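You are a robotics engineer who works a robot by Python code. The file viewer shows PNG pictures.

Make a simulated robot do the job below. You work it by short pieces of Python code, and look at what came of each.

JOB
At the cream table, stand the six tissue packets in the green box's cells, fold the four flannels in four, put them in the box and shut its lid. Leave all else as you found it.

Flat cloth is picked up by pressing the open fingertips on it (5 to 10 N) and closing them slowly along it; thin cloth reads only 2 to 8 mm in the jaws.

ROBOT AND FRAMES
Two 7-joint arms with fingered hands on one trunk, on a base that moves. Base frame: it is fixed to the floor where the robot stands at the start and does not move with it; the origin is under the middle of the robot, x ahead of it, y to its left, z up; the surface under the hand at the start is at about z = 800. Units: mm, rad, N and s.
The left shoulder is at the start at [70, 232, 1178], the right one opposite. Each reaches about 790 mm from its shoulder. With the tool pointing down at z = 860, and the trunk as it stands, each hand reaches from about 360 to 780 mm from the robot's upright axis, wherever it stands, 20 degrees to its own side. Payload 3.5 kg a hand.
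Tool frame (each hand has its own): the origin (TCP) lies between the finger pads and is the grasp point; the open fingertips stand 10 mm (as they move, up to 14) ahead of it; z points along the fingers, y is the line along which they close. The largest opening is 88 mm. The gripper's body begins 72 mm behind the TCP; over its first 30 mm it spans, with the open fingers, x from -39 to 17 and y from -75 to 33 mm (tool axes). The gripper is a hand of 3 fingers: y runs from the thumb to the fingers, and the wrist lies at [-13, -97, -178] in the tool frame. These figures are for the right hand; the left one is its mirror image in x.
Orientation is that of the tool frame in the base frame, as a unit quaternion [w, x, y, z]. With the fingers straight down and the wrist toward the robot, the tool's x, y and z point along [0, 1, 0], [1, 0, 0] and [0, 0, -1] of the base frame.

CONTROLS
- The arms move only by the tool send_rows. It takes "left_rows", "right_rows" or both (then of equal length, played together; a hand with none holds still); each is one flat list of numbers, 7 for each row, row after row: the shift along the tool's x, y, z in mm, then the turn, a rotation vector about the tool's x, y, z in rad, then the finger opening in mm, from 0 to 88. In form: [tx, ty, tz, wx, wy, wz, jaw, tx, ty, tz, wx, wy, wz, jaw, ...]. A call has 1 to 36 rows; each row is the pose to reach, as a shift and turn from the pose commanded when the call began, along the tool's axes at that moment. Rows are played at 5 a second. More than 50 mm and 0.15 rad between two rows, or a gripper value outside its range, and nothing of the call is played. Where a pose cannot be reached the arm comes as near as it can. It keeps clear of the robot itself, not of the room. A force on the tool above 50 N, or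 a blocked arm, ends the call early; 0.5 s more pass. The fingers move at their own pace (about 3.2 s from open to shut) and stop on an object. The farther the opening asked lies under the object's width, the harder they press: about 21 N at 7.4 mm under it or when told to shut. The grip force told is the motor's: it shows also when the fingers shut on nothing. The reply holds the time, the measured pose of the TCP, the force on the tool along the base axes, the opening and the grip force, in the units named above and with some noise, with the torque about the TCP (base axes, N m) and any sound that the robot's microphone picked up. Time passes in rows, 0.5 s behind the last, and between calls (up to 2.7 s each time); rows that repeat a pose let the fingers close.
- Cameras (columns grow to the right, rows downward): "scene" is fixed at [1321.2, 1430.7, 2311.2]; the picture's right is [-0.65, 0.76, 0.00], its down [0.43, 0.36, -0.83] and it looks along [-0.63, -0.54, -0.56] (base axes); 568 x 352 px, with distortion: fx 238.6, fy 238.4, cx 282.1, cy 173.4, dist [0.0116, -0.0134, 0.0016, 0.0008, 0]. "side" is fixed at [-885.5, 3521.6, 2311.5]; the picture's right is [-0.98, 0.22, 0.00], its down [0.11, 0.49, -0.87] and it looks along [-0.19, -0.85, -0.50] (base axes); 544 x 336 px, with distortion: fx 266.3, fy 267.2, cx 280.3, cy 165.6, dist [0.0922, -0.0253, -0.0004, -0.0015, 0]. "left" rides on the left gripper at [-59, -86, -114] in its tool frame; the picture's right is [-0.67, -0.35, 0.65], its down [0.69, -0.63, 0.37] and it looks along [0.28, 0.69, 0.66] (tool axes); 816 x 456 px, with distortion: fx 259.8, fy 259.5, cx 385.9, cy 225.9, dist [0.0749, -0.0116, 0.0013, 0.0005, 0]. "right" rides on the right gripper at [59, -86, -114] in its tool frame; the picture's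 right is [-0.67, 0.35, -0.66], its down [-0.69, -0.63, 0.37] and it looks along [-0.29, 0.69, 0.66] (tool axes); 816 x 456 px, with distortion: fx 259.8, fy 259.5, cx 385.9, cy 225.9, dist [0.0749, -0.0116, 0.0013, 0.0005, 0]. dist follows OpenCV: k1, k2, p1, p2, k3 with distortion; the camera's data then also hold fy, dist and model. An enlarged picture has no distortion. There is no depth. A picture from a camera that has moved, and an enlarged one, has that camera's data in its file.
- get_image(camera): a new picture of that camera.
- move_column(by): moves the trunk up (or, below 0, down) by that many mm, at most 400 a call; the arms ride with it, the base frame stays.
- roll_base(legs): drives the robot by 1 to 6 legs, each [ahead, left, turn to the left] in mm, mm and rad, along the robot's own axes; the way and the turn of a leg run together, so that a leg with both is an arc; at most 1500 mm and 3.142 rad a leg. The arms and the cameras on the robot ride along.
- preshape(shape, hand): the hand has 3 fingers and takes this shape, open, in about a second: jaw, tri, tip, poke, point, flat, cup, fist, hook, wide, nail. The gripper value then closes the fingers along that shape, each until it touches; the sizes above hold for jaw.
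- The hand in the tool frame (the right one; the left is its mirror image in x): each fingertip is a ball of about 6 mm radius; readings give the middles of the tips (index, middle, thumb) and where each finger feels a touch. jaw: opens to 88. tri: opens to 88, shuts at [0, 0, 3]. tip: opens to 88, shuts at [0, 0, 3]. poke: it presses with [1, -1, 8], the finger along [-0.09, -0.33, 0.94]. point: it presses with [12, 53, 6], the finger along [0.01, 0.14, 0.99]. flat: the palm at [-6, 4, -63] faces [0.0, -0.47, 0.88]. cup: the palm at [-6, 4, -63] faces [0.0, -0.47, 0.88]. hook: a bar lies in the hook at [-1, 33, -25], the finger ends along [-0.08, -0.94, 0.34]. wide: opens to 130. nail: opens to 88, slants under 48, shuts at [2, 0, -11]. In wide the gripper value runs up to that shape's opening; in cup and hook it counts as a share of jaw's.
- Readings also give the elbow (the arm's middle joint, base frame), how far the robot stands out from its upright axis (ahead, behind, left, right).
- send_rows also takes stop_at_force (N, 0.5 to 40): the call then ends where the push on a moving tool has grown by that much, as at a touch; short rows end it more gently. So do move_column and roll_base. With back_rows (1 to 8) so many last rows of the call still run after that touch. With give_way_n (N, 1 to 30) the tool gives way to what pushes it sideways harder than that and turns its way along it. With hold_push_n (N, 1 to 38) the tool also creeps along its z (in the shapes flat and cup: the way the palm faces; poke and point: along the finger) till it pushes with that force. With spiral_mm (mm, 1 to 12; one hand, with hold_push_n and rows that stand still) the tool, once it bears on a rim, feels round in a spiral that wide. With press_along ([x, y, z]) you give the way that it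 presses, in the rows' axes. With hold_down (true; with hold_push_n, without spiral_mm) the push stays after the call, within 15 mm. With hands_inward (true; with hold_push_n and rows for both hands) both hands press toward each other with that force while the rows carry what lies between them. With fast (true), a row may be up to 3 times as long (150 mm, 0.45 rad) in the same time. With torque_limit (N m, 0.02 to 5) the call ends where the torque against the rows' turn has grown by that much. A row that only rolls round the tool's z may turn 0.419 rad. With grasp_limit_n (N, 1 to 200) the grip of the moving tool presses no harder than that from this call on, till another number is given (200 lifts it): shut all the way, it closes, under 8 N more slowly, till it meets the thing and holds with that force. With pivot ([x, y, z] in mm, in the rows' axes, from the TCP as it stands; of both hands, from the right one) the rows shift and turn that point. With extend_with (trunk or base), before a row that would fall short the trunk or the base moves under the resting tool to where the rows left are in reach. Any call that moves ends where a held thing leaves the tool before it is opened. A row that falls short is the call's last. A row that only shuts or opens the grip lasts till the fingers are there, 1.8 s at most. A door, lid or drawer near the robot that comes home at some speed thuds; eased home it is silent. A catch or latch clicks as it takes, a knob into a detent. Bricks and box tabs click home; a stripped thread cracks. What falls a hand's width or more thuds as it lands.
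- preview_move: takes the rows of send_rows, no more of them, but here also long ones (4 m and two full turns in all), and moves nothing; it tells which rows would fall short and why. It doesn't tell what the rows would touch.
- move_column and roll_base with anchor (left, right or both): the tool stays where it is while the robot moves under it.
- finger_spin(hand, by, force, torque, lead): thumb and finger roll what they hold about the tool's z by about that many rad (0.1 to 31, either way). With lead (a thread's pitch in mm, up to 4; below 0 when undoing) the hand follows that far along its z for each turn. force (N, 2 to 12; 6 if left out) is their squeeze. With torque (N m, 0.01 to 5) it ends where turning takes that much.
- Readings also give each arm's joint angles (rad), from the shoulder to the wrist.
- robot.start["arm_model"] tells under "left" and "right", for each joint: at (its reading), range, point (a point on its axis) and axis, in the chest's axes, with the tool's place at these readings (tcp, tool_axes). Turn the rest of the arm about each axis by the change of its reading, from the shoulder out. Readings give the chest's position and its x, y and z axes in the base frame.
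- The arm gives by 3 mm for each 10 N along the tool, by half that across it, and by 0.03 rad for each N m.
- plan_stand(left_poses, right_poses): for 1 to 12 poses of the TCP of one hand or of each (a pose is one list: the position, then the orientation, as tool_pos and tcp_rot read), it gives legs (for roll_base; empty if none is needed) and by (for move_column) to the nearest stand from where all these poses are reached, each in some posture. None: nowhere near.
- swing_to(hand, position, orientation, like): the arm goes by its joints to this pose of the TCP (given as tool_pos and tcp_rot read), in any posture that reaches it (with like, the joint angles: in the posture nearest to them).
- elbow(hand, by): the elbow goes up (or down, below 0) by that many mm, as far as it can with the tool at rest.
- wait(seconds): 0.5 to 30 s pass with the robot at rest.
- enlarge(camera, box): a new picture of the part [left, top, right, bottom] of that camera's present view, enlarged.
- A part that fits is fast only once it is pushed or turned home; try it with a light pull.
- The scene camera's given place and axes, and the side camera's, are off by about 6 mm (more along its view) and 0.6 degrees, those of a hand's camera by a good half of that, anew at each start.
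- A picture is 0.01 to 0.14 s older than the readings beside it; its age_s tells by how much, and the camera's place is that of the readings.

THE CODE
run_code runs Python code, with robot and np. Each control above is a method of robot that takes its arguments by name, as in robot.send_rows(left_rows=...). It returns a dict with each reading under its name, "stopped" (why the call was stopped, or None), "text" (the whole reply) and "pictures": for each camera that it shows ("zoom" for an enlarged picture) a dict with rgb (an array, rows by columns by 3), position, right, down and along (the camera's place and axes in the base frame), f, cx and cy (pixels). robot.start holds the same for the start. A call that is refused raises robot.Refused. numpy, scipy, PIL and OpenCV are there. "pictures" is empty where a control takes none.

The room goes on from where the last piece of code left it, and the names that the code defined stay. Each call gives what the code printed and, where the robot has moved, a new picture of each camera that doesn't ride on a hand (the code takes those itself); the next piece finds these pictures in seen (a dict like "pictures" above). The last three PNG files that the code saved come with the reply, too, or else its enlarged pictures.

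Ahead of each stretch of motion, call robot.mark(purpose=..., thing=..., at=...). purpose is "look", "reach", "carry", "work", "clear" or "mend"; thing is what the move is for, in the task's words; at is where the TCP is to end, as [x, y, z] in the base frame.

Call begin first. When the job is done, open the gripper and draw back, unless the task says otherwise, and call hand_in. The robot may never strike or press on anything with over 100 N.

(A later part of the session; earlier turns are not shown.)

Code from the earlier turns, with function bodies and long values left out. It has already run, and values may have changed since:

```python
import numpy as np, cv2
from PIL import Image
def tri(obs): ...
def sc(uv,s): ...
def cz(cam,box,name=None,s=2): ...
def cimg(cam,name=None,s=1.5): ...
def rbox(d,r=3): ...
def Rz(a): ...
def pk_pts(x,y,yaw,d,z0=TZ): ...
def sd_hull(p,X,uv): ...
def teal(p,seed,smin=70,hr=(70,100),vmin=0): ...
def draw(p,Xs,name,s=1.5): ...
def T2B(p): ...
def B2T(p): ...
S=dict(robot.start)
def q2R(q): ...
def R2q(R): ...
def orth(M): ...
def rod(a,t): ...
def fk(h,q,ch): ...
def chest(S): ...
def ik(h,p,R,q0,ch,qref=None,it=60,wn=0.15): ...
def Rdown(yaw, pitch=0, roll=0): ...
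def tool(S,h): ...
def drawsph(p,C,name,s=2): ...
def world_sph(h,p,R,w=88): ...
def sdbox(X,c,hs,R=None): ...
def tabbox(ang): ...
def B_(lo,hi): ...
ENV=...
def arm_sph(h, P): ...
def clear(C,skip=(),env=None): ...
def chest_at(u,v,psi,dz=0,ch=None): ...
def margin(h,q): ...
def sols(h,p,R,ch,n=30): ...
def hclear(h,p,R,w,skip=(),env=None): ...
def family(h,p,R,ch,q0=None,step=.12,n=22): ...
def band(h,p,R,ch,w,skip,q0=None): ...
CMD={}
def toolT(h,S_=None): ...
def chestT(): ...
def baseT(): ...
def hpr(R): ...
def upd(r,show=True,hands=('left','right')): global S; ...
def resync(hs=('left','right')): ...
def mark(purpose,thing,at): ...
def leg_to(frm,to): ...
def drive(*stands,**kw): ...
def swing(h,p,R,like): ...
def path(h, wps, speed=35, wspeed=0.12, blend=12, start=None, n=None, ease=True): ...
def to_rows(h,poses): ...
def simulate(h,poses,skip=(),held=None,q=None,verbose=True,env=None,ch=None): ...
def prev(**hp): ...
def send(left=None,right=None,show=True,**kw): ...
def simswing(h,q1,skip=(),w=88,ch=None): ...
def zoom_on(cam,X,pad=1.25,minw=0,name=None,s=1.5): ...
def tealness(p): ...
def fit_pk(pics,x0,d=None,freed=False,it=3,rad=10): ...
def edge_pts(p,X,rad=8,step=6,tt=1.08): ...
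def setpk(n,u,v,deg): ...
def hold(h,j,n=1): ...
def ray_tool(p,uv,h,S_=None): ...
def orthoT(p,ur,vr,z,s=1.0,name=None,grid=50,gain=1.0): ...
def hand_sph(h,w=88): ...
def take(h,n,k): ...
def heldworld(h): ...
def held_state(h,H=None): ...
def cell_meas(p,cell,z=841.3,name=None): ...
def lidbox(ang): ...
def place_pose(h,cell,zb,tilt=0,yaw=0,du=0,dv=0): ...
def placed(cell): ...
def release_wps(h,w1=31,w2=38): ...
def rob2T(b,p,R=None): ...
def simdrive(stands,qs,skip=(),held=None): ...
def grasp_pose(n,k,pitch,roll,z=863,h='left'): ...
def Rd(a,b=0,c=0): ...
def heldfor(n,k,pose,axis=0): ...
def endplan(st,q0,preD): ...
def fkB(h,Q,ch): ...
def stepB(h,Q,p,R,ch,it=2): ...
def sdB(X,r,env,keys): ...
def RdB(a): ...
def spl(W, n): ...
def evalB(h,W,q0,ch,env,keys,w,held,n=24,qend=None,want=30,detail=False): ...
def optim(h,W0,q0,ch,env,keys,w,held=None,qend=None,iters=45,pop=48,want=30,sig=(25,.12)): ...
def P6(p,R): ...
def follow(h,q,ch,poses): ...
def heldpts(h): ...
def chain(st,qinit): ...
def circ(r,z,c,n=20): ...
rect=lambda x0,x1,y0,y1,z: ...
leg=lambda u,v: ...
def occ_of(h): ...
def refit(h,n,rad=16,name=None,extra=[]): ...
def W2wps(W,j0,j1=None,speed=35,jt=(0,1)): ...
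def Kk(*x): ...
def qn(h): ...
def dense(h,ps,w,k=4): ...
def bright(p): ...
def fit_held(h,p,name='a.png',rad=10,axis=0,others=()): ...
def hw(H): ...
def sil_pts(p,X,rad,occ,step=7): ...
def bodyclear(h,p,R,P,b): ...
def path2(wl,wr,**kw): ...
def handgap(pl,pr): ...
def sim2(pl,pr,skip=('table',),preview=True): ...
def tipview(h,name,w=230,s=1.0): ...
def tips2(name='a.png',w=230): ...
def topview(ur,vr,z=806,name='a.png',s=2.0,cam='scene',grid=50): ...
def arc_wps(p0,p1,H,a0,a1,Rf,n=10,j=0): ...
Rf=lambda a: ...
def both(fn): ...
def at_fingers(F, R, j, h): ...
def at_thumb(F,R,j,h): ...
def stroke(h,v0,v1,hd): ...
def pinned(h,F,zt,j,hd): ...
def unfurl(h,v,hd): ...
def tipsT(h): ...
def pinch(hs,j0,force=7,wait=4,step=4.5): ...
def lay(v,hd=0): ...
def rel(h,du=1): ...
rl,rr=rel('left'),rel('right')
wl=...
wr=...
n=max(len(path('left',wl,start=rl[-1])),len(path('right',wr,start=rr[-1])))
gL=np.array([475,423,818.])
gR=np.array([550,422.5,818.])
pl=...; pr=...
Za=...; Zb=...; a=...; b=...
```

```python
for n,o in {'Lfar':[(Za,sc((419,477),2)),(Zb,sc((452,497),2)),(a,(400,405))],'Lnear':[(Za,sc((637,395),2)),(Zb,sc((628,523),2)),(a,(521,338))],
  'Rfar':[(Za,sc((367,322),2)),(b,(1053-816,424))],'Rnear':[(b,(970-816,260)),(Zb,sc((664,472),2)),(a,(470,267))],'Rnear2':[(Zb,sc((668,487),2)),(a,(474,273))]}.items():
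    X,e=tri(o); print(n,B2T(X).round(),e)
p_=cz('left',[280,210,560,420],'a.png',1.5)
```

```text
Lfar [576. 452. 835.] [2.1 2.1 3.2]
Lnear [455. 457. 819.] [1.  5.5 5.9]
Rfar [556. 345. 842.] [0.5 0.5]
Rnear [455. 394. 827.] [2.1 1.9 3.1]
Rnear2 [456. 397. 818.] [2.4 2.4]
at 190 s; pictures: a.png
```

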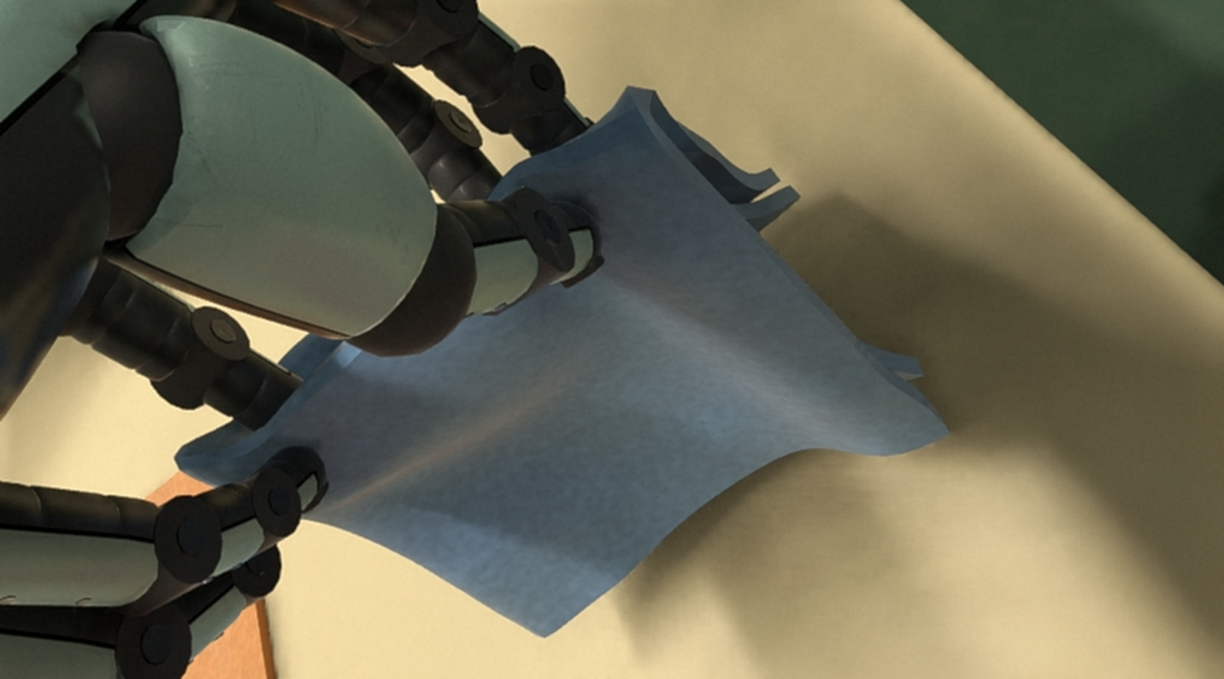

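```python
def lay_v(h,u,v0,sg=1,z0=935,L=178,zend=824):
    hd=90 if h=='right' else -90; k=-sg if h=='right' else sg
    f=L/178
    return [(np.array([u,v0,z0]),Rd(hd,0),0,20),(np.array([u,v0+sg*25*f,z0-20]),Rd(hd,k*5),0,11),(np.array([u,v0+sg*68*f,z0-35]),Rd(hd,k*10),0,12),(np.array([u,v0+sg*98*f,z0-51]),Rd(hd,k*13),0,13),
            (np.array([u,v0+sg*162*f,zend+9]),Rd(hd,k*15),0,15),(np.array([u,v0+sg*L,zend]),Rd(hd,k*15),0,9)]
pl,pr=path2([(np.array([462,330,942.]),None,0,22)]+lay_v('left',459,207),[(np.array([537,330,942.]),None,0,22)]+lay_v('right',534,207),blend=8)
print(len(pl))
if sim2(pl,pr,skip=()):
    send(left=pl,right=pr)
    a=cimg('left');b=cimg('right'); Image.fromarray(np.hstack([a['rgb'],b['rgb']])).save('a.png'); Za=cz('scene',[205,212,265,250],'b.png'); Zb=cz('side',[60,125,120,162],'c.png')
```

```text
28
sim left: n=28 hand (11.7, 'table', 2, 27) arm (114.9, 'table', 8, 27) held (1000000000.0,) ikerr 0.0 margin 0.35 q [ 0.83  0.34 -0.66  1.41  1.76 -1.33 -0.55] el [250. 706. 945.]
sim right: n=28 hand (10.7, 'table', 0, 27) arm (142.4, 'bl', 9, 23) held (1000000000.0,) ikerr 0.0 margin 0.66 q [ 1.04  0.26 -0.55  1.12  1.54 -1.82 -0.28] el [317. 168. 990.]
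hand gap 20
['every row is in reach']
t 196.3 stopped: None | base [-16.542 402.51    0.046] chest z 1156.0
   left joints allow a turn about the tool's z of : [1.222, -1.92]
   right joints allow a turn about the tool's z of : [1.571, -0.524]
  left [459.4 385.8 823.5] [-89.9  15.   -0.1] w 3.8 gf 20.9 F [ 3.5 -3.2  2.1] q [ 0.85  0.38 -0.71  1.42  1.78 -1.28 -0.56] el [252. 713. 953.]
  right [534.  384.  823.5] [ 90.  -15.4  -0.2] w 6.2 gf 21.0 F [-2.4 -1.6  3.9] q [ 1.03  0.26 -0.55  1.13  1.54 -1.83 -0.27] el [314. 166. 991.]
   off target [ 0.4  0.8 -0.5] [-0.001  0.001  0.002]
   off target [-0.  -1.  -0.5] [-0.006 -0.003  0.   ]
at 196 s; pictures: scene, side, a.png, b.png, c.png
```

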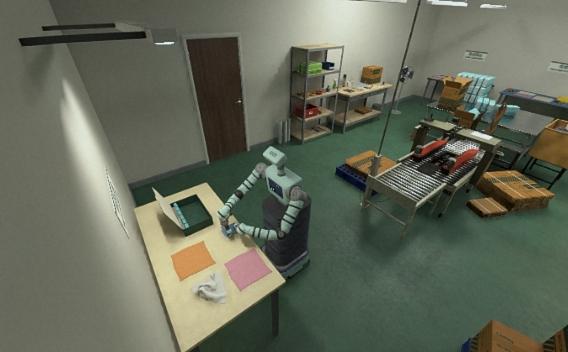

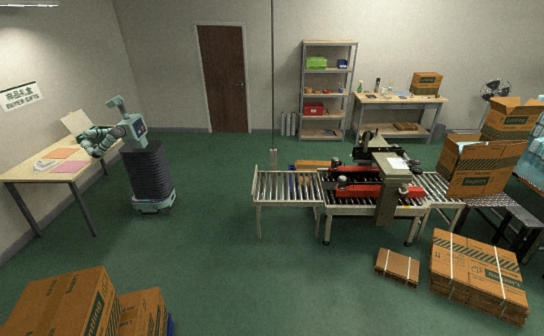

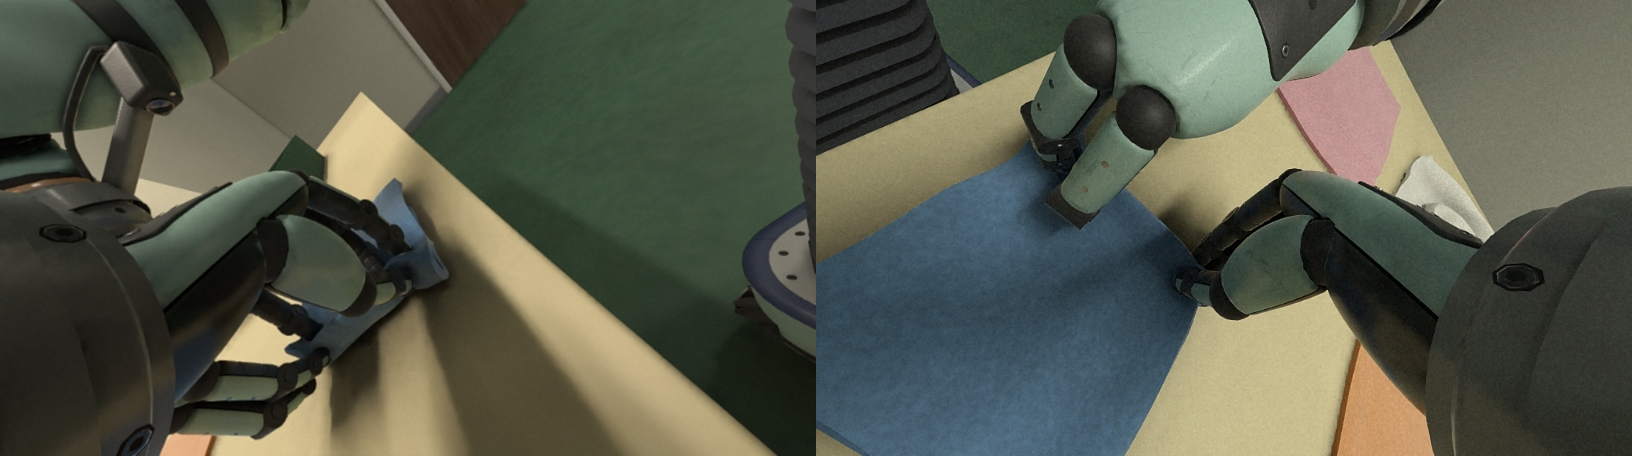

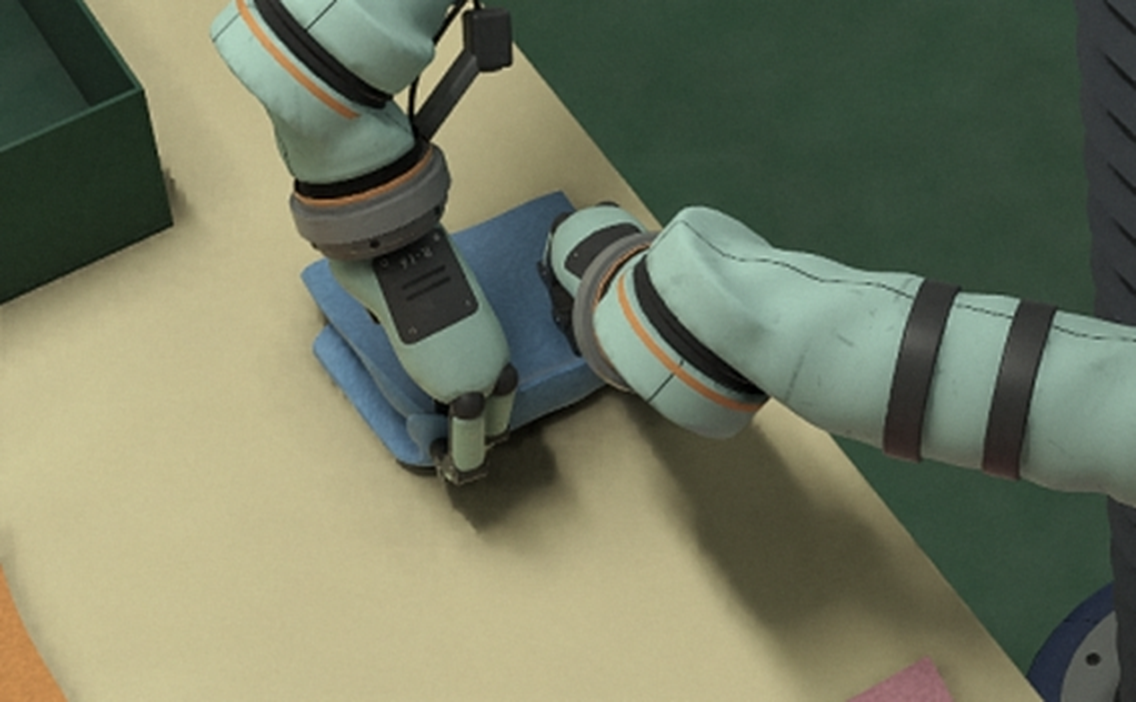

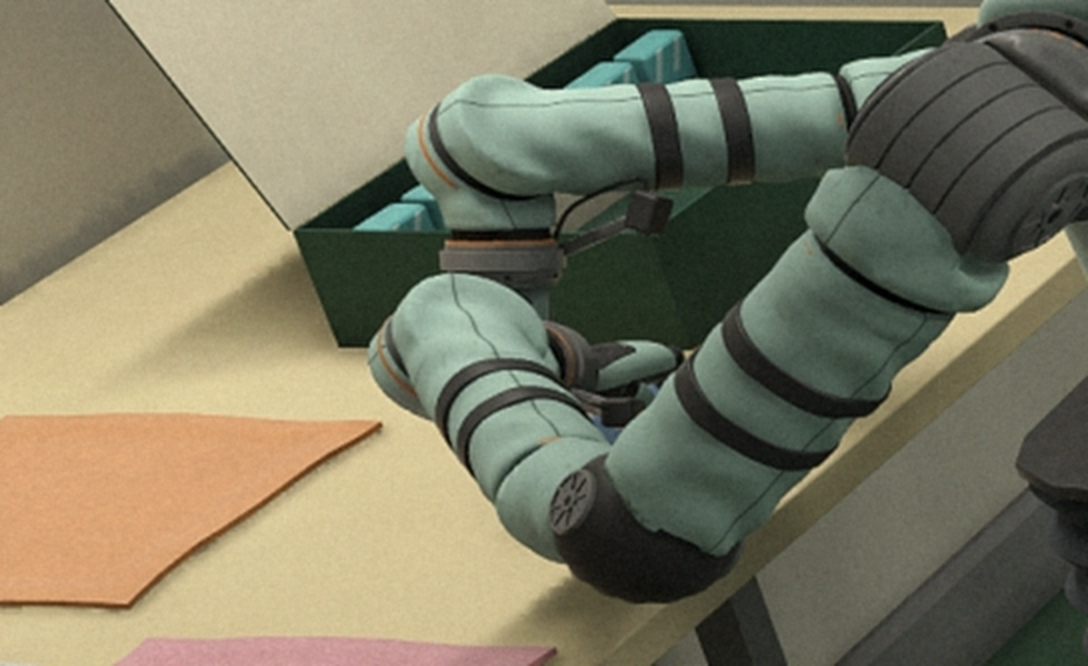

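```python
def relv(h,dv=1):
    p,R,_=CMD[h]; return [(p+[0,dv*1,1],R,14),(p+[0,dv*3,2],R,24),(p+[0,dv*7,4],R,32),(p+[0,dv*12,7],R,38)]
def leave(rl,rr,wl,wr,**kw):
    n=max(len(path('left',wl,start=rl[-1],**kw)),len(path('right',wr,start=rr[-1],**kw)))
    return rl+path('left',wl,start=rl[-1],n=n,**kw), rr+path('right',wr,start=rr[-1],n=n,**kw)
rl,rr=relv('left'),relv('right')
wl=[(rl[-1][0]+[0,14,28],None,40,12),(np.array([510,500,900.]),Rd(-55,5),40),(np.array([640,535,900.]),Rd(2,0),40)]
wr=[(rr[-1][0]+[0,14,28],None,40,12),(np.array([590,370,900.]),Rd(55,-5),40),(np.array([650,322,900.]),Rd(2,0),40)]
pl,pr=leave(rl,rr,wl,wr)
if sim2(pl,pr,skip=()):
    mark('clear','blue flannel',[650,322,900])
    send(left=pl,right=pr)
    p_=topview((400,620),(220,460),z=818,s=3,grid=20,name='a.png'); Za=cz('scene',[205,212,255,244],'b.png'); Zb=cz('side',[65,130,115,161],'c.png')
```

```text
sim left: n=22 hand (10.6, 'table', 2, 1) arm (118.9, 'table', 8, 0) held (1000000000.0,) ikerr 0.0 margin 0.78 q [ 1.16  0.45 -0.72  1.21  0.99 -1.54  1.21] el [ 312.  711. 1037.]
sim right: n=22 hand (9.6, 'table', 0, 1) arm (149.1, 'bl', 9, 0) held (1000000000.0,) ikerr 0.0 margin 0.63 q [ 1.06  0.32 -0.44  1.22  0.82 -1.64  1.09] el [ 323.  151. 1004.]
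hand gap 20
['every row is in reach']
t 201.1 stopped: None | base [-16.542 402.51    0.046] chest z 1155.5
   left joints allow a turn about the tool's z of : [1.222, -1.047]
   right joints allow a turn about the tool's z of : [1.222, -1.396]
  left [640.5 535.8 898. ] [ 2.1 -0.2 -0.1] w 37.9 gf 0.1 F [ 0.5 -0.6 -0.3] q [ 1.15  0.46 -0.7   1.23  0.99 -1.55  1.22] el [ 310.  712. 1035.]
  right [650.6 320.8 900.1] [ 1.9  0.  -0.3] w 38.9 gf 0.1 F [-0.5  0.4  0.7] q [ 1.06  0.33 -0.44  1.25  0.82 -1.66  1.11] el [ 322.  148. 1003.]
   off target [ 0.5  0.8 -2. ] [-0.002  0.004  0.001]
   off target [ 0.6 -1.2  0.1] [-0.006 -0.001 -0.002]
at 201 s; pictures: scene, side, a.png, b.png, c.png
```

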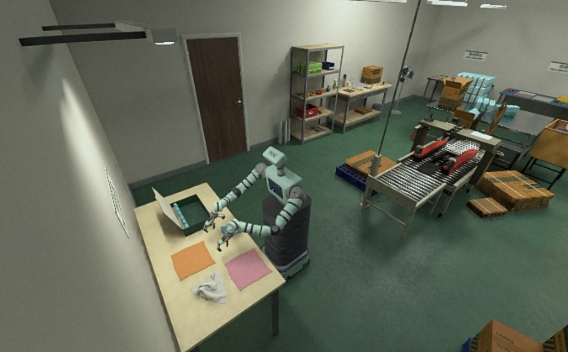

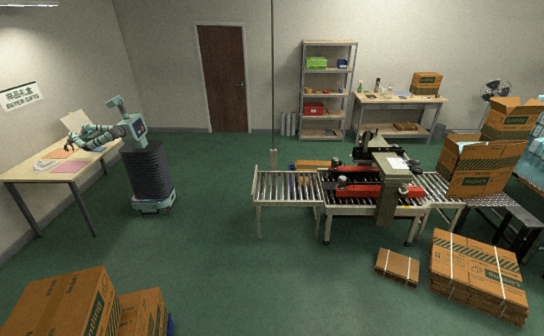

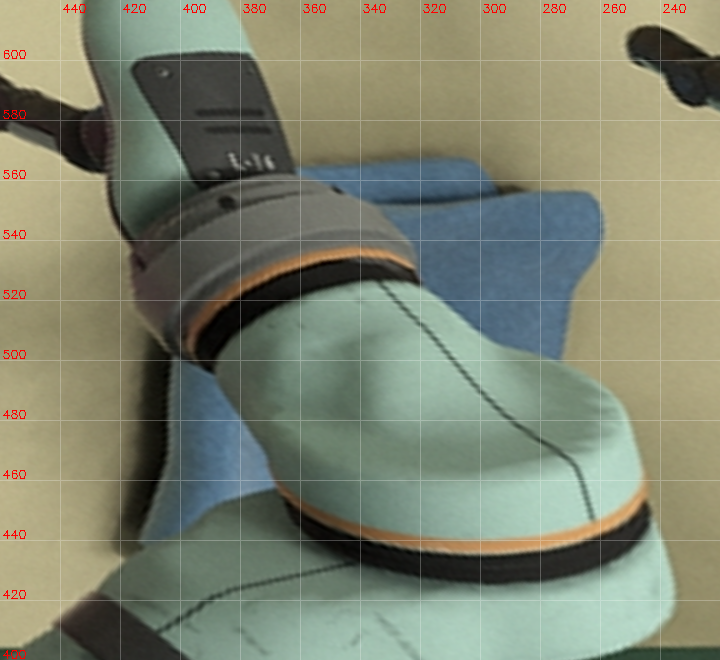

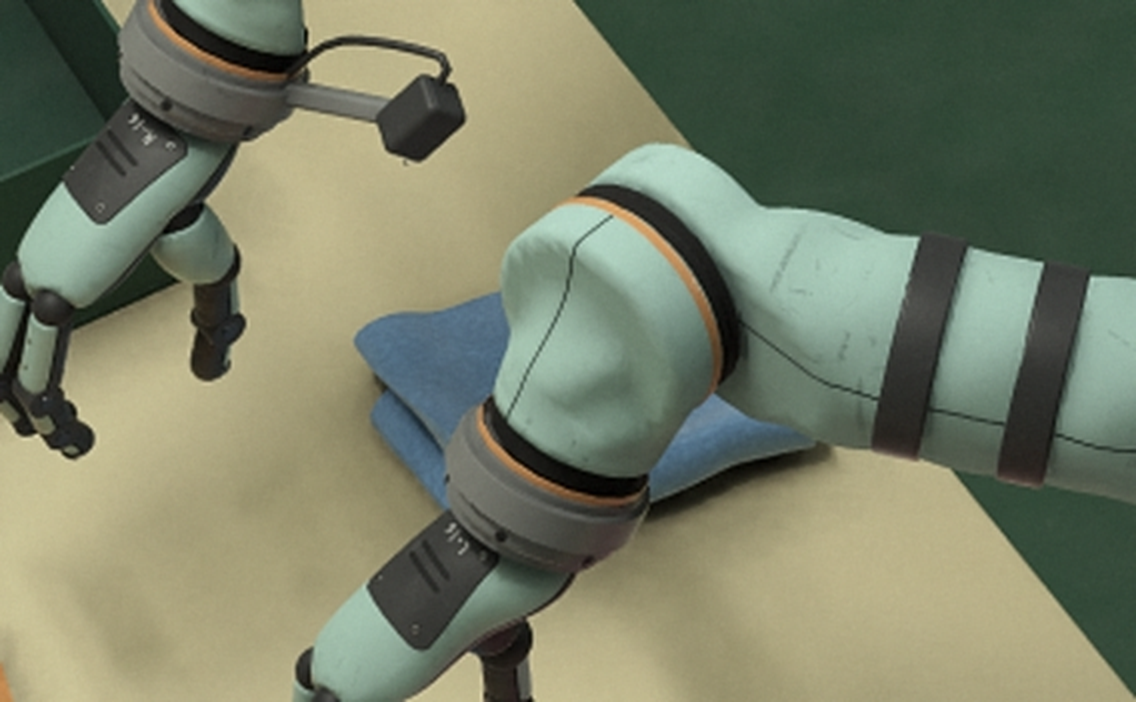

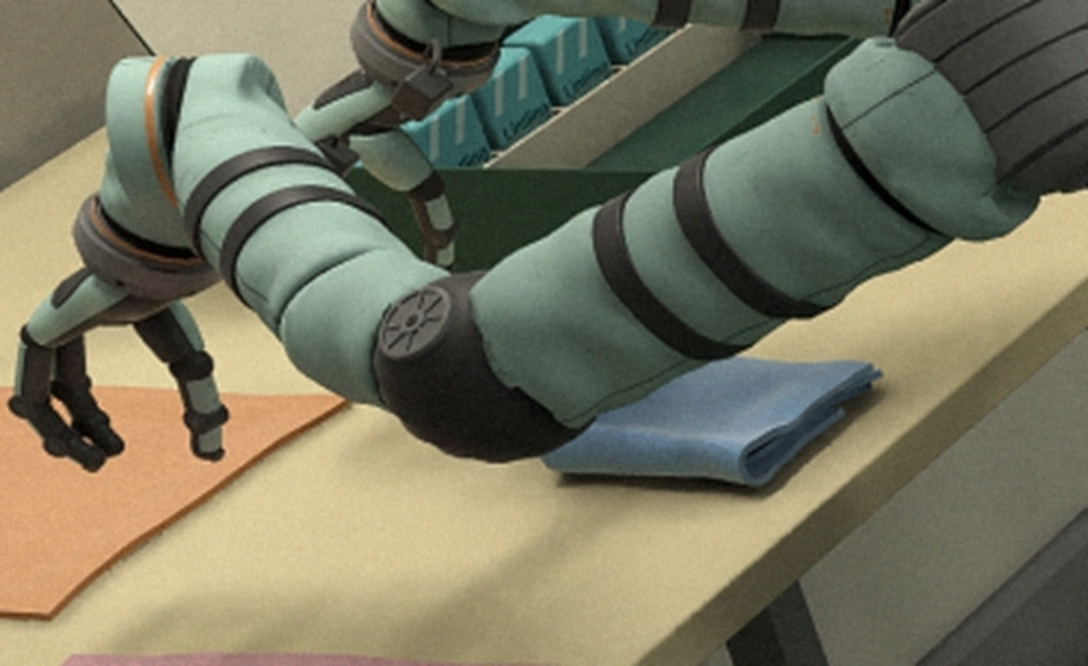

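```python
names=['resync','toolT','baseT','chestT','qn','tipsT','Rd','hpr','mark','drive','simdrive','swing','simswing','path','path2','simulate','sim2','prev','send','hold','both','pinch','lay_v','rel','relv','leave','at_fingers','at_thumb','ik','fk','family','band','optim','clear','world_sph','handgap','chest_at','rob2T','cimg','cz','zoom_on','topview','orthoT','tips2','tri','onz','proj','sc','draw','bright']
print(list(ENV.keys()))
p=cz('scene',[140,180,300,320],'a.png',2)
pl=cimg('left','b.png',1.5); pr=cimg('right','c.png',1.5)
print(baseT(), toolT('left'), toolT('right'))
```

```text
['table', 'wall', 'bf', 'bb', 'bl', 'br', 'ins', 'lid', 'tab', 'p1', 'p2', 'p3', 'p5', 'p4', 'p6']
[-16.542 402.51    0.046] (array([640.514, 535.786, 898.   ]), array([[-0.036,  0.999, -0.004],
       [ 0.999,  0.036, -0.002],
       [-0.002, -0.004, -1.   ]])) (array([650.629, 320.802, 900.1  ]), array([[-0.033,  0.999,  0.001],
       [ 0.999,  0.033, -0.006],
       [-0.006,  0.001, -1.   ]]))
at 201 s; pictures: a.png, b.png, c.png
```

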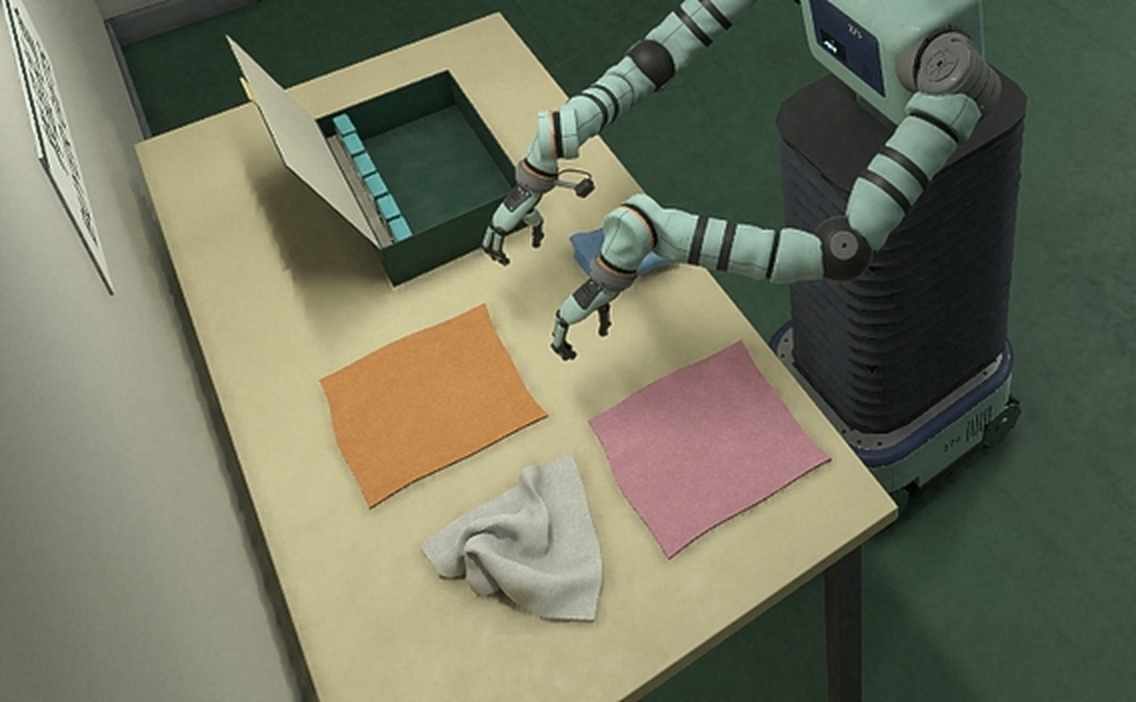

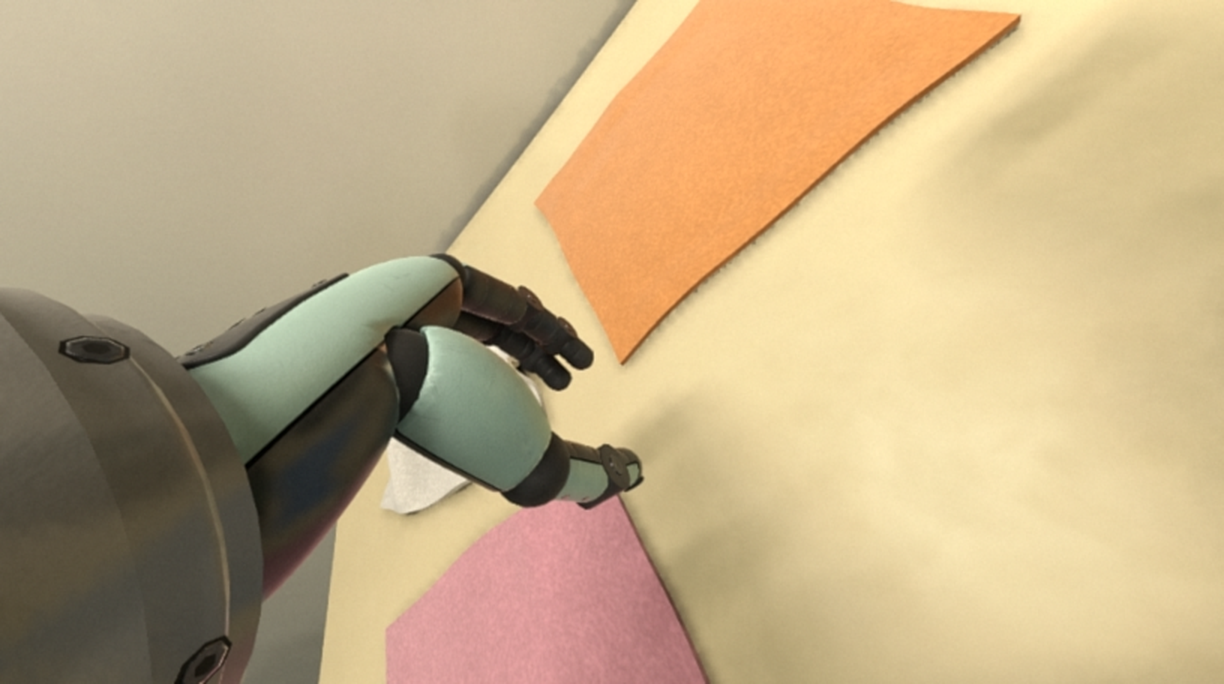

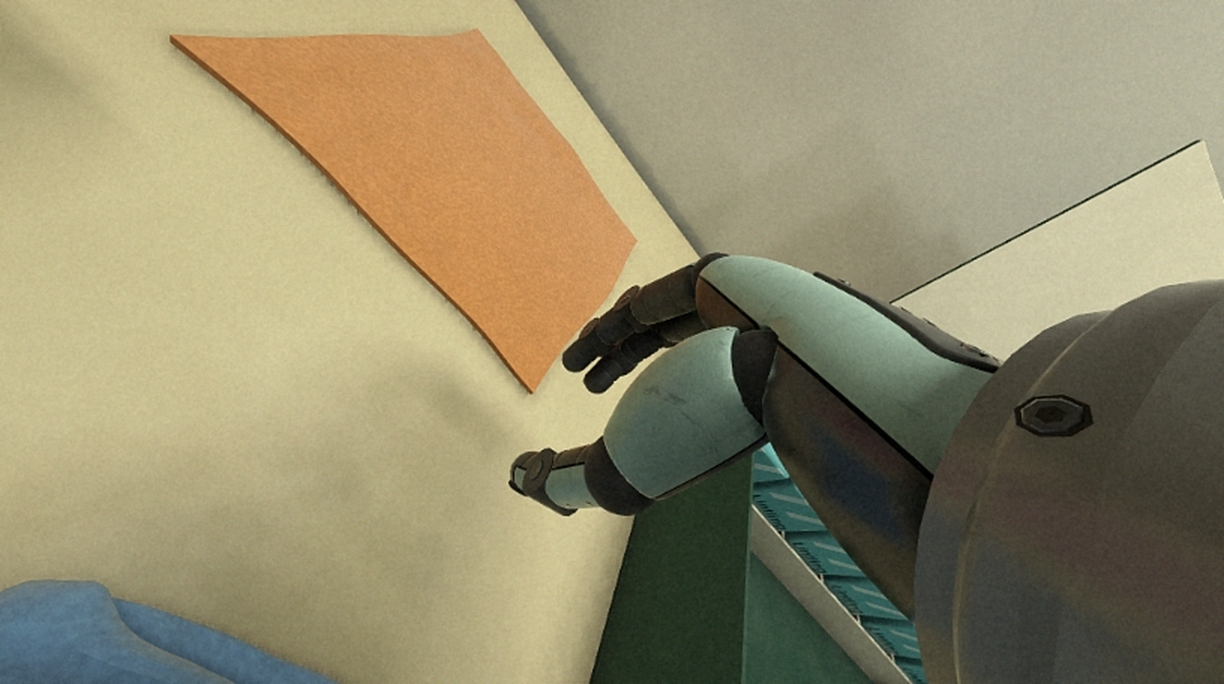

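```python
simdrive([(165,420,0)],{h:qn(h) for h in('left','right')})
print(qn('left').round(2),qn('right').round(2),S['left_elbow'] if 'left_elbow' in S else [k for k in S])
p=topview((690,1000),(270,580),z=806,name='a.png',s=2.5)
```

```text
left (89.2, 'table', 1, [-10.5, 403.2, 0.0])
right (90.3, 'bf', 29, [165.0, 420.0, 0.0])
body (30.0, 'table', 2, [165.0, 420.0, 0.0])
[ 1.15  0.46 -0.7   1.23  0.99 -1.55  1.22] [ 1.06  0.33 -0.44  1.25  0.82 -1.66  1.11] [458.0, 627.0, 1035.0]
at 201 s; pictures: a.png
```

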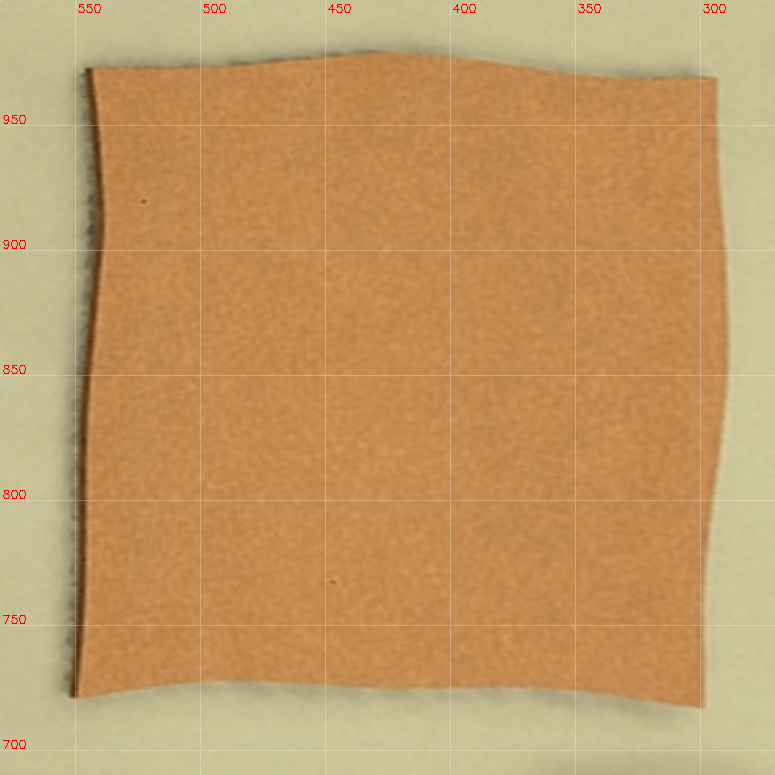

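```python
mark('reach','orange flannel',(845,420,898))
r=drive((165,420,0))
print(baseT(),toolT('left'),toolT('right'))
p=cz('scene',[160,190,290,300],'a.png',2)
p=topview((400,620),(220,470),z=815,name='b.png',s=3)
```

```text
t 203.1 stopped: None | base [161.48  417.979   0.001] chest z 1155.4
  left [822.4 523.9 896.7] [-0.6 -0.3 -0. ] w 37.9 gf 0.0 F [-0.2 -0.1  0.8] q [ 1.15  0.46 -0.7   1.23  0.99 -1.55  1.21] el [ 498.  714. 1035.]
  right [823.1 309.  898.4] [-0.6 -0.  -0.4] w 38.9 gf 0.0 F [-0.1  0.9  1.8] q [ 1.06  0.33 -0.44  1.24  0.82 -1.66  1.1 ] el [ 486.  151. 1003.]
[161.48  417.979   0.001] (array([822.397, 523.938, 896.7  ]), array([[ 0.011,  1.   , -0.006],
       [ 1.   , -0.011, -0.001],
       [-0.001, -0.006, -1.   ]])) (array([823.075, 308.994, 898.4  ]), array([[ 0.011,  1.   , -0.001],
       [ 1.   , -0.011, -0.007],
       [-0.007, -0.001, -1.   ]]))
at 203 s; pictures: scene, side, a.png, b.png
```

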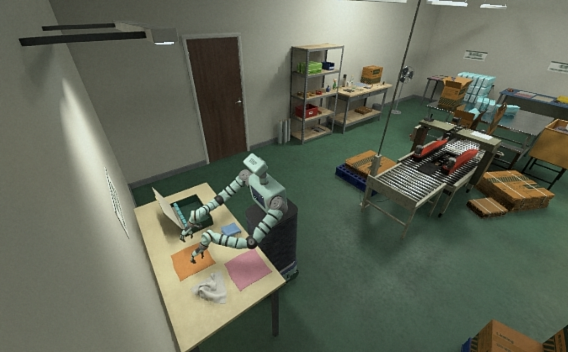

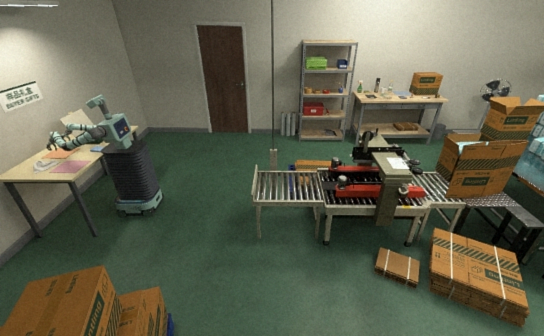

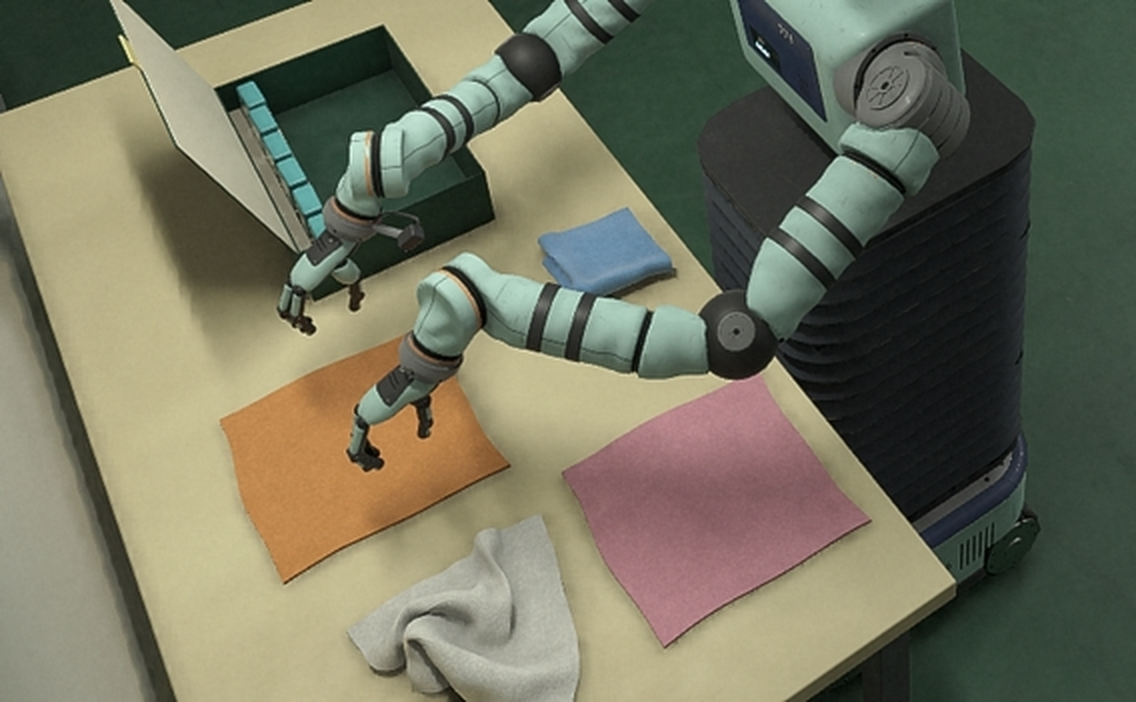

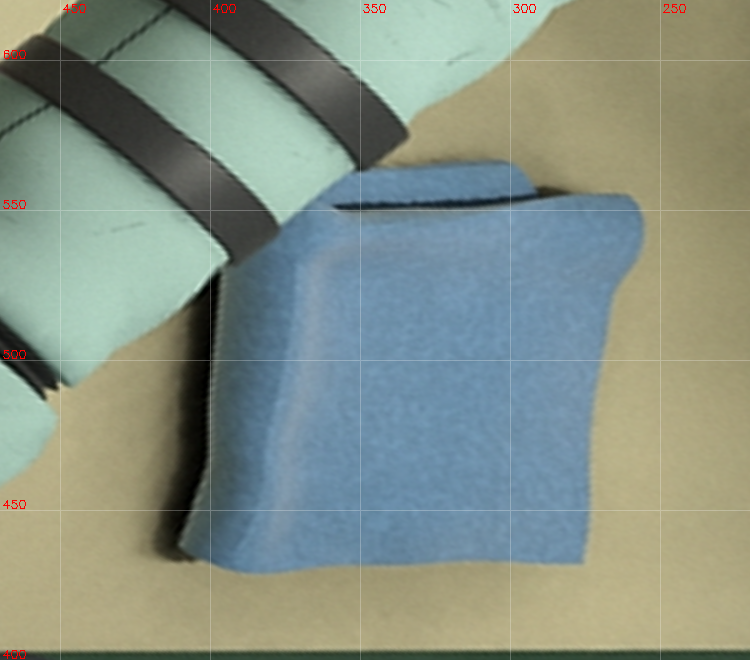

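```python
pl,pr=path2([((848,523,835),Rd(-1,0),38,30),((848,523,818),None,38,14)],[((844.5,313,835),Rd(-1,0),38,30),((844.5,313,818),None,38,14)])
ok=sim2(pl,pr)
# check the later lay-down for reach as well
def lay_u(h,v,u0,sg=-1,z0=936,L=132,zend=821,hd=0):
    f=L/132; k=-sg
    return [(np.array([u0,v,z0]),Rd(hd,-k*4),0,20),(np.array([u0+sg*27*f,v,z0-17]),Rd(hd,0),0,11),(np.array([u0+sg*112*f,v,838]),Rd(hd,k*13),0,14),(np.array([u0+sg*L,v,zend]),Rd(hd,k*15),0,9)]
if ok:
    mark('reach','orange flannel',(846,418,812))
    send(pl,pr)
    if not S.get('stopped'):
        pinch(('left','right'),38,7)
tips2('a.png'); p=cz('scene',[165,235,260,294],'b.png',2)
```

```text
sim left: n=5 hand (220.9, 'wall', 10, 3) arm (345.2, 'bl', 10, 4) held (1000000000.0,) ikerr 0.0 margin 0.74 q [ 1.17  0.33 -0.78  0.87  0.84 -1.18  1.03] el [ 502.  678. 1024.]
sim right: n=5 hand (88.1, 'lid', 18, 4) arm (74.5, 'bf', 6, 4) held (1000000000.0,) ikerr 0.0 margin 0.67 q [ 1.08  0.26 -0.54  0.91  0.68 -1.28  0.98] el [ 490.  173. 1001.]
hand gap 42
['every row is in reach']
t 204.6 stopped: None | base [161.382 417.957   0.001] chest z 1155.5
   left joints allow a turn about the tool's z of : [0.698, -0.698]
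   right joints allow a turn about the tool's z of : [0.698, -0.873]
  left [847.  523.2 819.1] [-1.   0.2  0. ] w 37.7 gf 0.1 F [ 1.3 -1.1  1.6] q [ 1.16  0.34 -0.77  0.9   0.84 -1.2   1.03] el [ 497.  680. 1023.]
  right [843.3 313.1 818.7] [-1.   0.2  0. ] w 38.5 gf 0.0 F [ 0.5 -0.7  2.2] q [ 1.07  0.26 -0.53  0.93  0.67 -1.3   0.99] el [ 485.  172. 1000.]
   off target [-1.   0.2  1.1] [ 0.    -0.003 -0.   ]
   off target [-1.2  0.1  0.7] [ 0.    -0.003 -0.   ]
t 210.5 stopped: None | base [161.382 417.957   0.001] chest z 1155.6
   left_mean force : [1.93, -1.24, 5.62]
   right_mean force : [0.59, 0.24, 5.24]
   left joints allow a turn about the tool's z of : [0.698, -0.698]
   right joints allow a turn about the tool's z of : [0.698, -0.873]
  left [846.9 523.2 811.3] [-1.   0.5  0.1] w 7.7 gf 21.4 F [1.5 1.  7.7] q [ 1.16  0.33 -0.77  0.86  0.82 -1.16  1.02] el [ 497.  676. 1022.]
  right [843.  312.8 811. ] [-1.   0.4  0.1] w 7.1 gf 21.3 F [ 2.1 -0.7  5.4] q [ 1.07  0.26 -0.54  0.9   0.65 -1.25  0.98] el [485. 174. 999.]
   off target [-1.1  0.2 -6.7] [ 0.001 -0.008 -0.   ]
   off target [-1.5 -0.2 -7. ] [ 0.002 -0.007 -0.   ]
left tips [[854.3, 515.4, 808.6], [855.4, 531.4, 809.2], [840.5, 520.6, 809.9]]
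right tips [[849.8, 320.7, 809.3], [850.8, 303.7, 810.3], [837.9, 314.5, 809.6]]
at 211 s; pictures: scene, side, a.png, b.png
```

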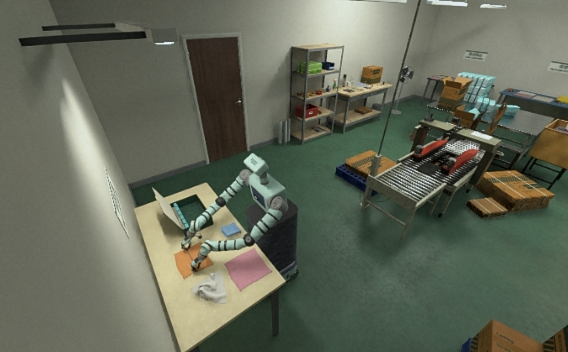

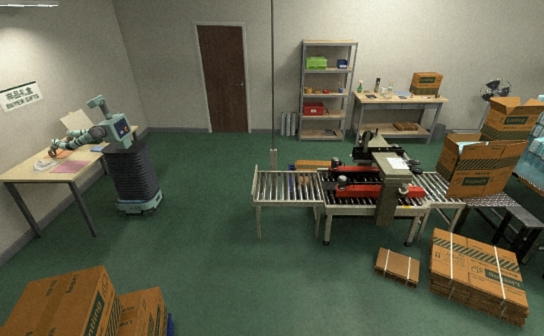

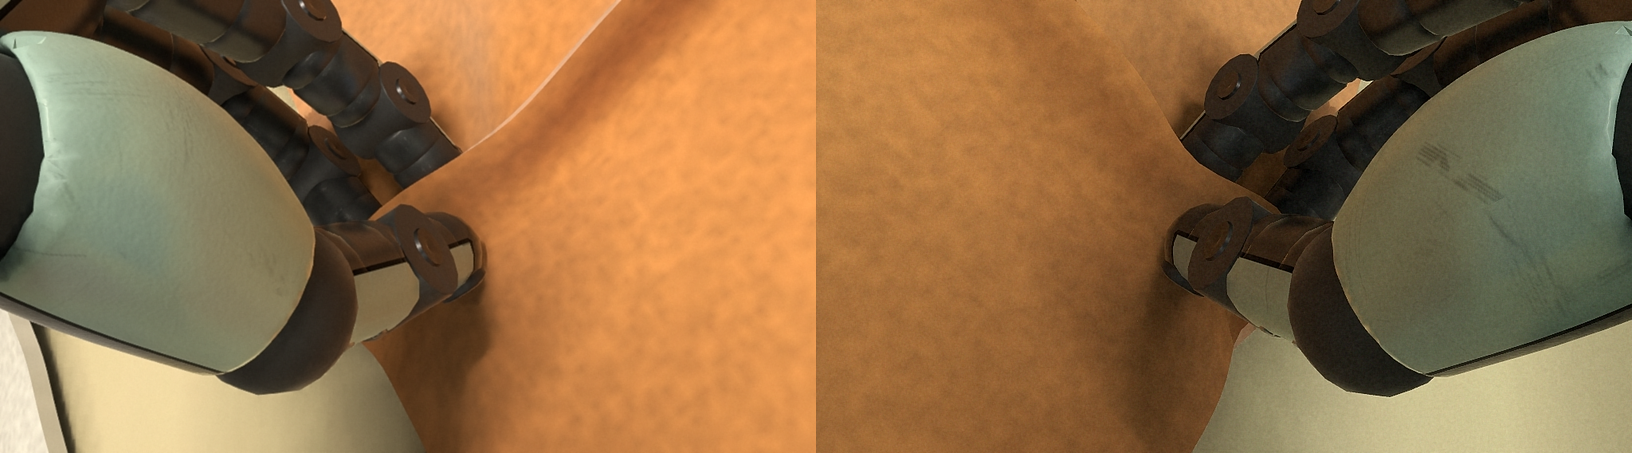

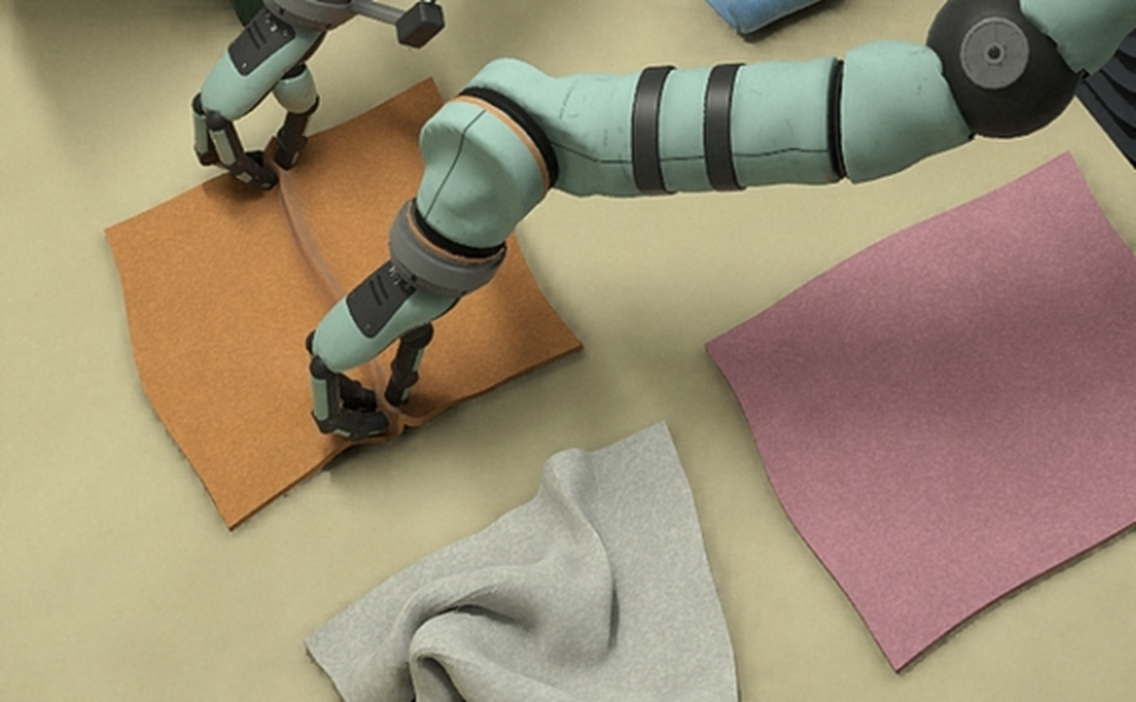

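```python
p=topview((690,1000),(270,580),z=806,name='c.png',s=2)
vl,vr=524,312
pl,pr=path2([((845,vl,835),Rd(-1,0),0,12),((825,vl,895),Rd(-1,-2),0,20),((790,vl,930),Rd(-1,-4),0,20),((765,vl,936),Rd(-1,-4),0,16)],
            [((841,vr,835),Rd(-1,0),0,12),((822,vr,895),Rd(-1,-2),0,20),((788,vr,930),Rd(-1,-4),0,20),((764,vr,936),Rd(-1,-4),0,16)])
ok=sim2(pl,pr)
if ok:
    mark('work','orange flannel',(765,418,936))
    send(pl,pr)
pL=cimg('left');pR=cimg('right'); Image.fromarray(np.hstack([pL['rgb'],pR['rgb']])).save('a.png')
p=cz('scene',[175,215,260,268],'b.png',2)
```

```text
sim left: n=11 hand (230.9, 'wall', 10, 0) arm (343.9, 'bl', 10, 0) held (1000000000.0,) ikerr 0.0 margin 0.72 q [ 1.11  0.5  -0.63  1.49  1.18 -1.88  1.39] el [ 491.  734. 1030.]
sim right: n=11 hand (87.9, 'lid', 18, 0) arm (73.6, 'bl', 7, 0) held (1000000000.0,) ikerr 0.0 margin 0.65 q [ 0.99  0.3  -0.34  1.5   0.99 -2.06  1.28] el [474. 152. 986.]
hand gap 43
['every row is in reach']
t 213.4 stopped: None | base [161.382 417.957   0.001] chest z 1155.6
   left joints allow a turn about the tool's z of : [1.745, -1.222]
   right joints allow a turn about the tool's z of : [1.571, -1.745]
  left [765.5 524.2 935.9] [-1.  -4.3 -0.1] w 1.5 gf 20.5 F [ 2.1 -0.4 -0.6] q [ 1.11  0.51 -0.63  1.51  1.19 -1.9   1.41] el [ 490.  735. 1031.]
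  right [764.5 311.6 935.5] [-1.1 -4.2 -0.1] w 3.9 gf 21.5 F [ 0.4 -0.2 -0.6] q [ 0.99  0.29 -0.34  1.52  0.99 -2.09  1.3 ] el [473. 152. 984.]
   off target [ 0.5  0.2 -0.1] [-0.002  0.006  0.001]
   off target [ 0.5 -0.4 -0.5] [-0.002  0.003 -0.002]
at 214 s; pictures: scene, side, c.png, a.png, b.png
```

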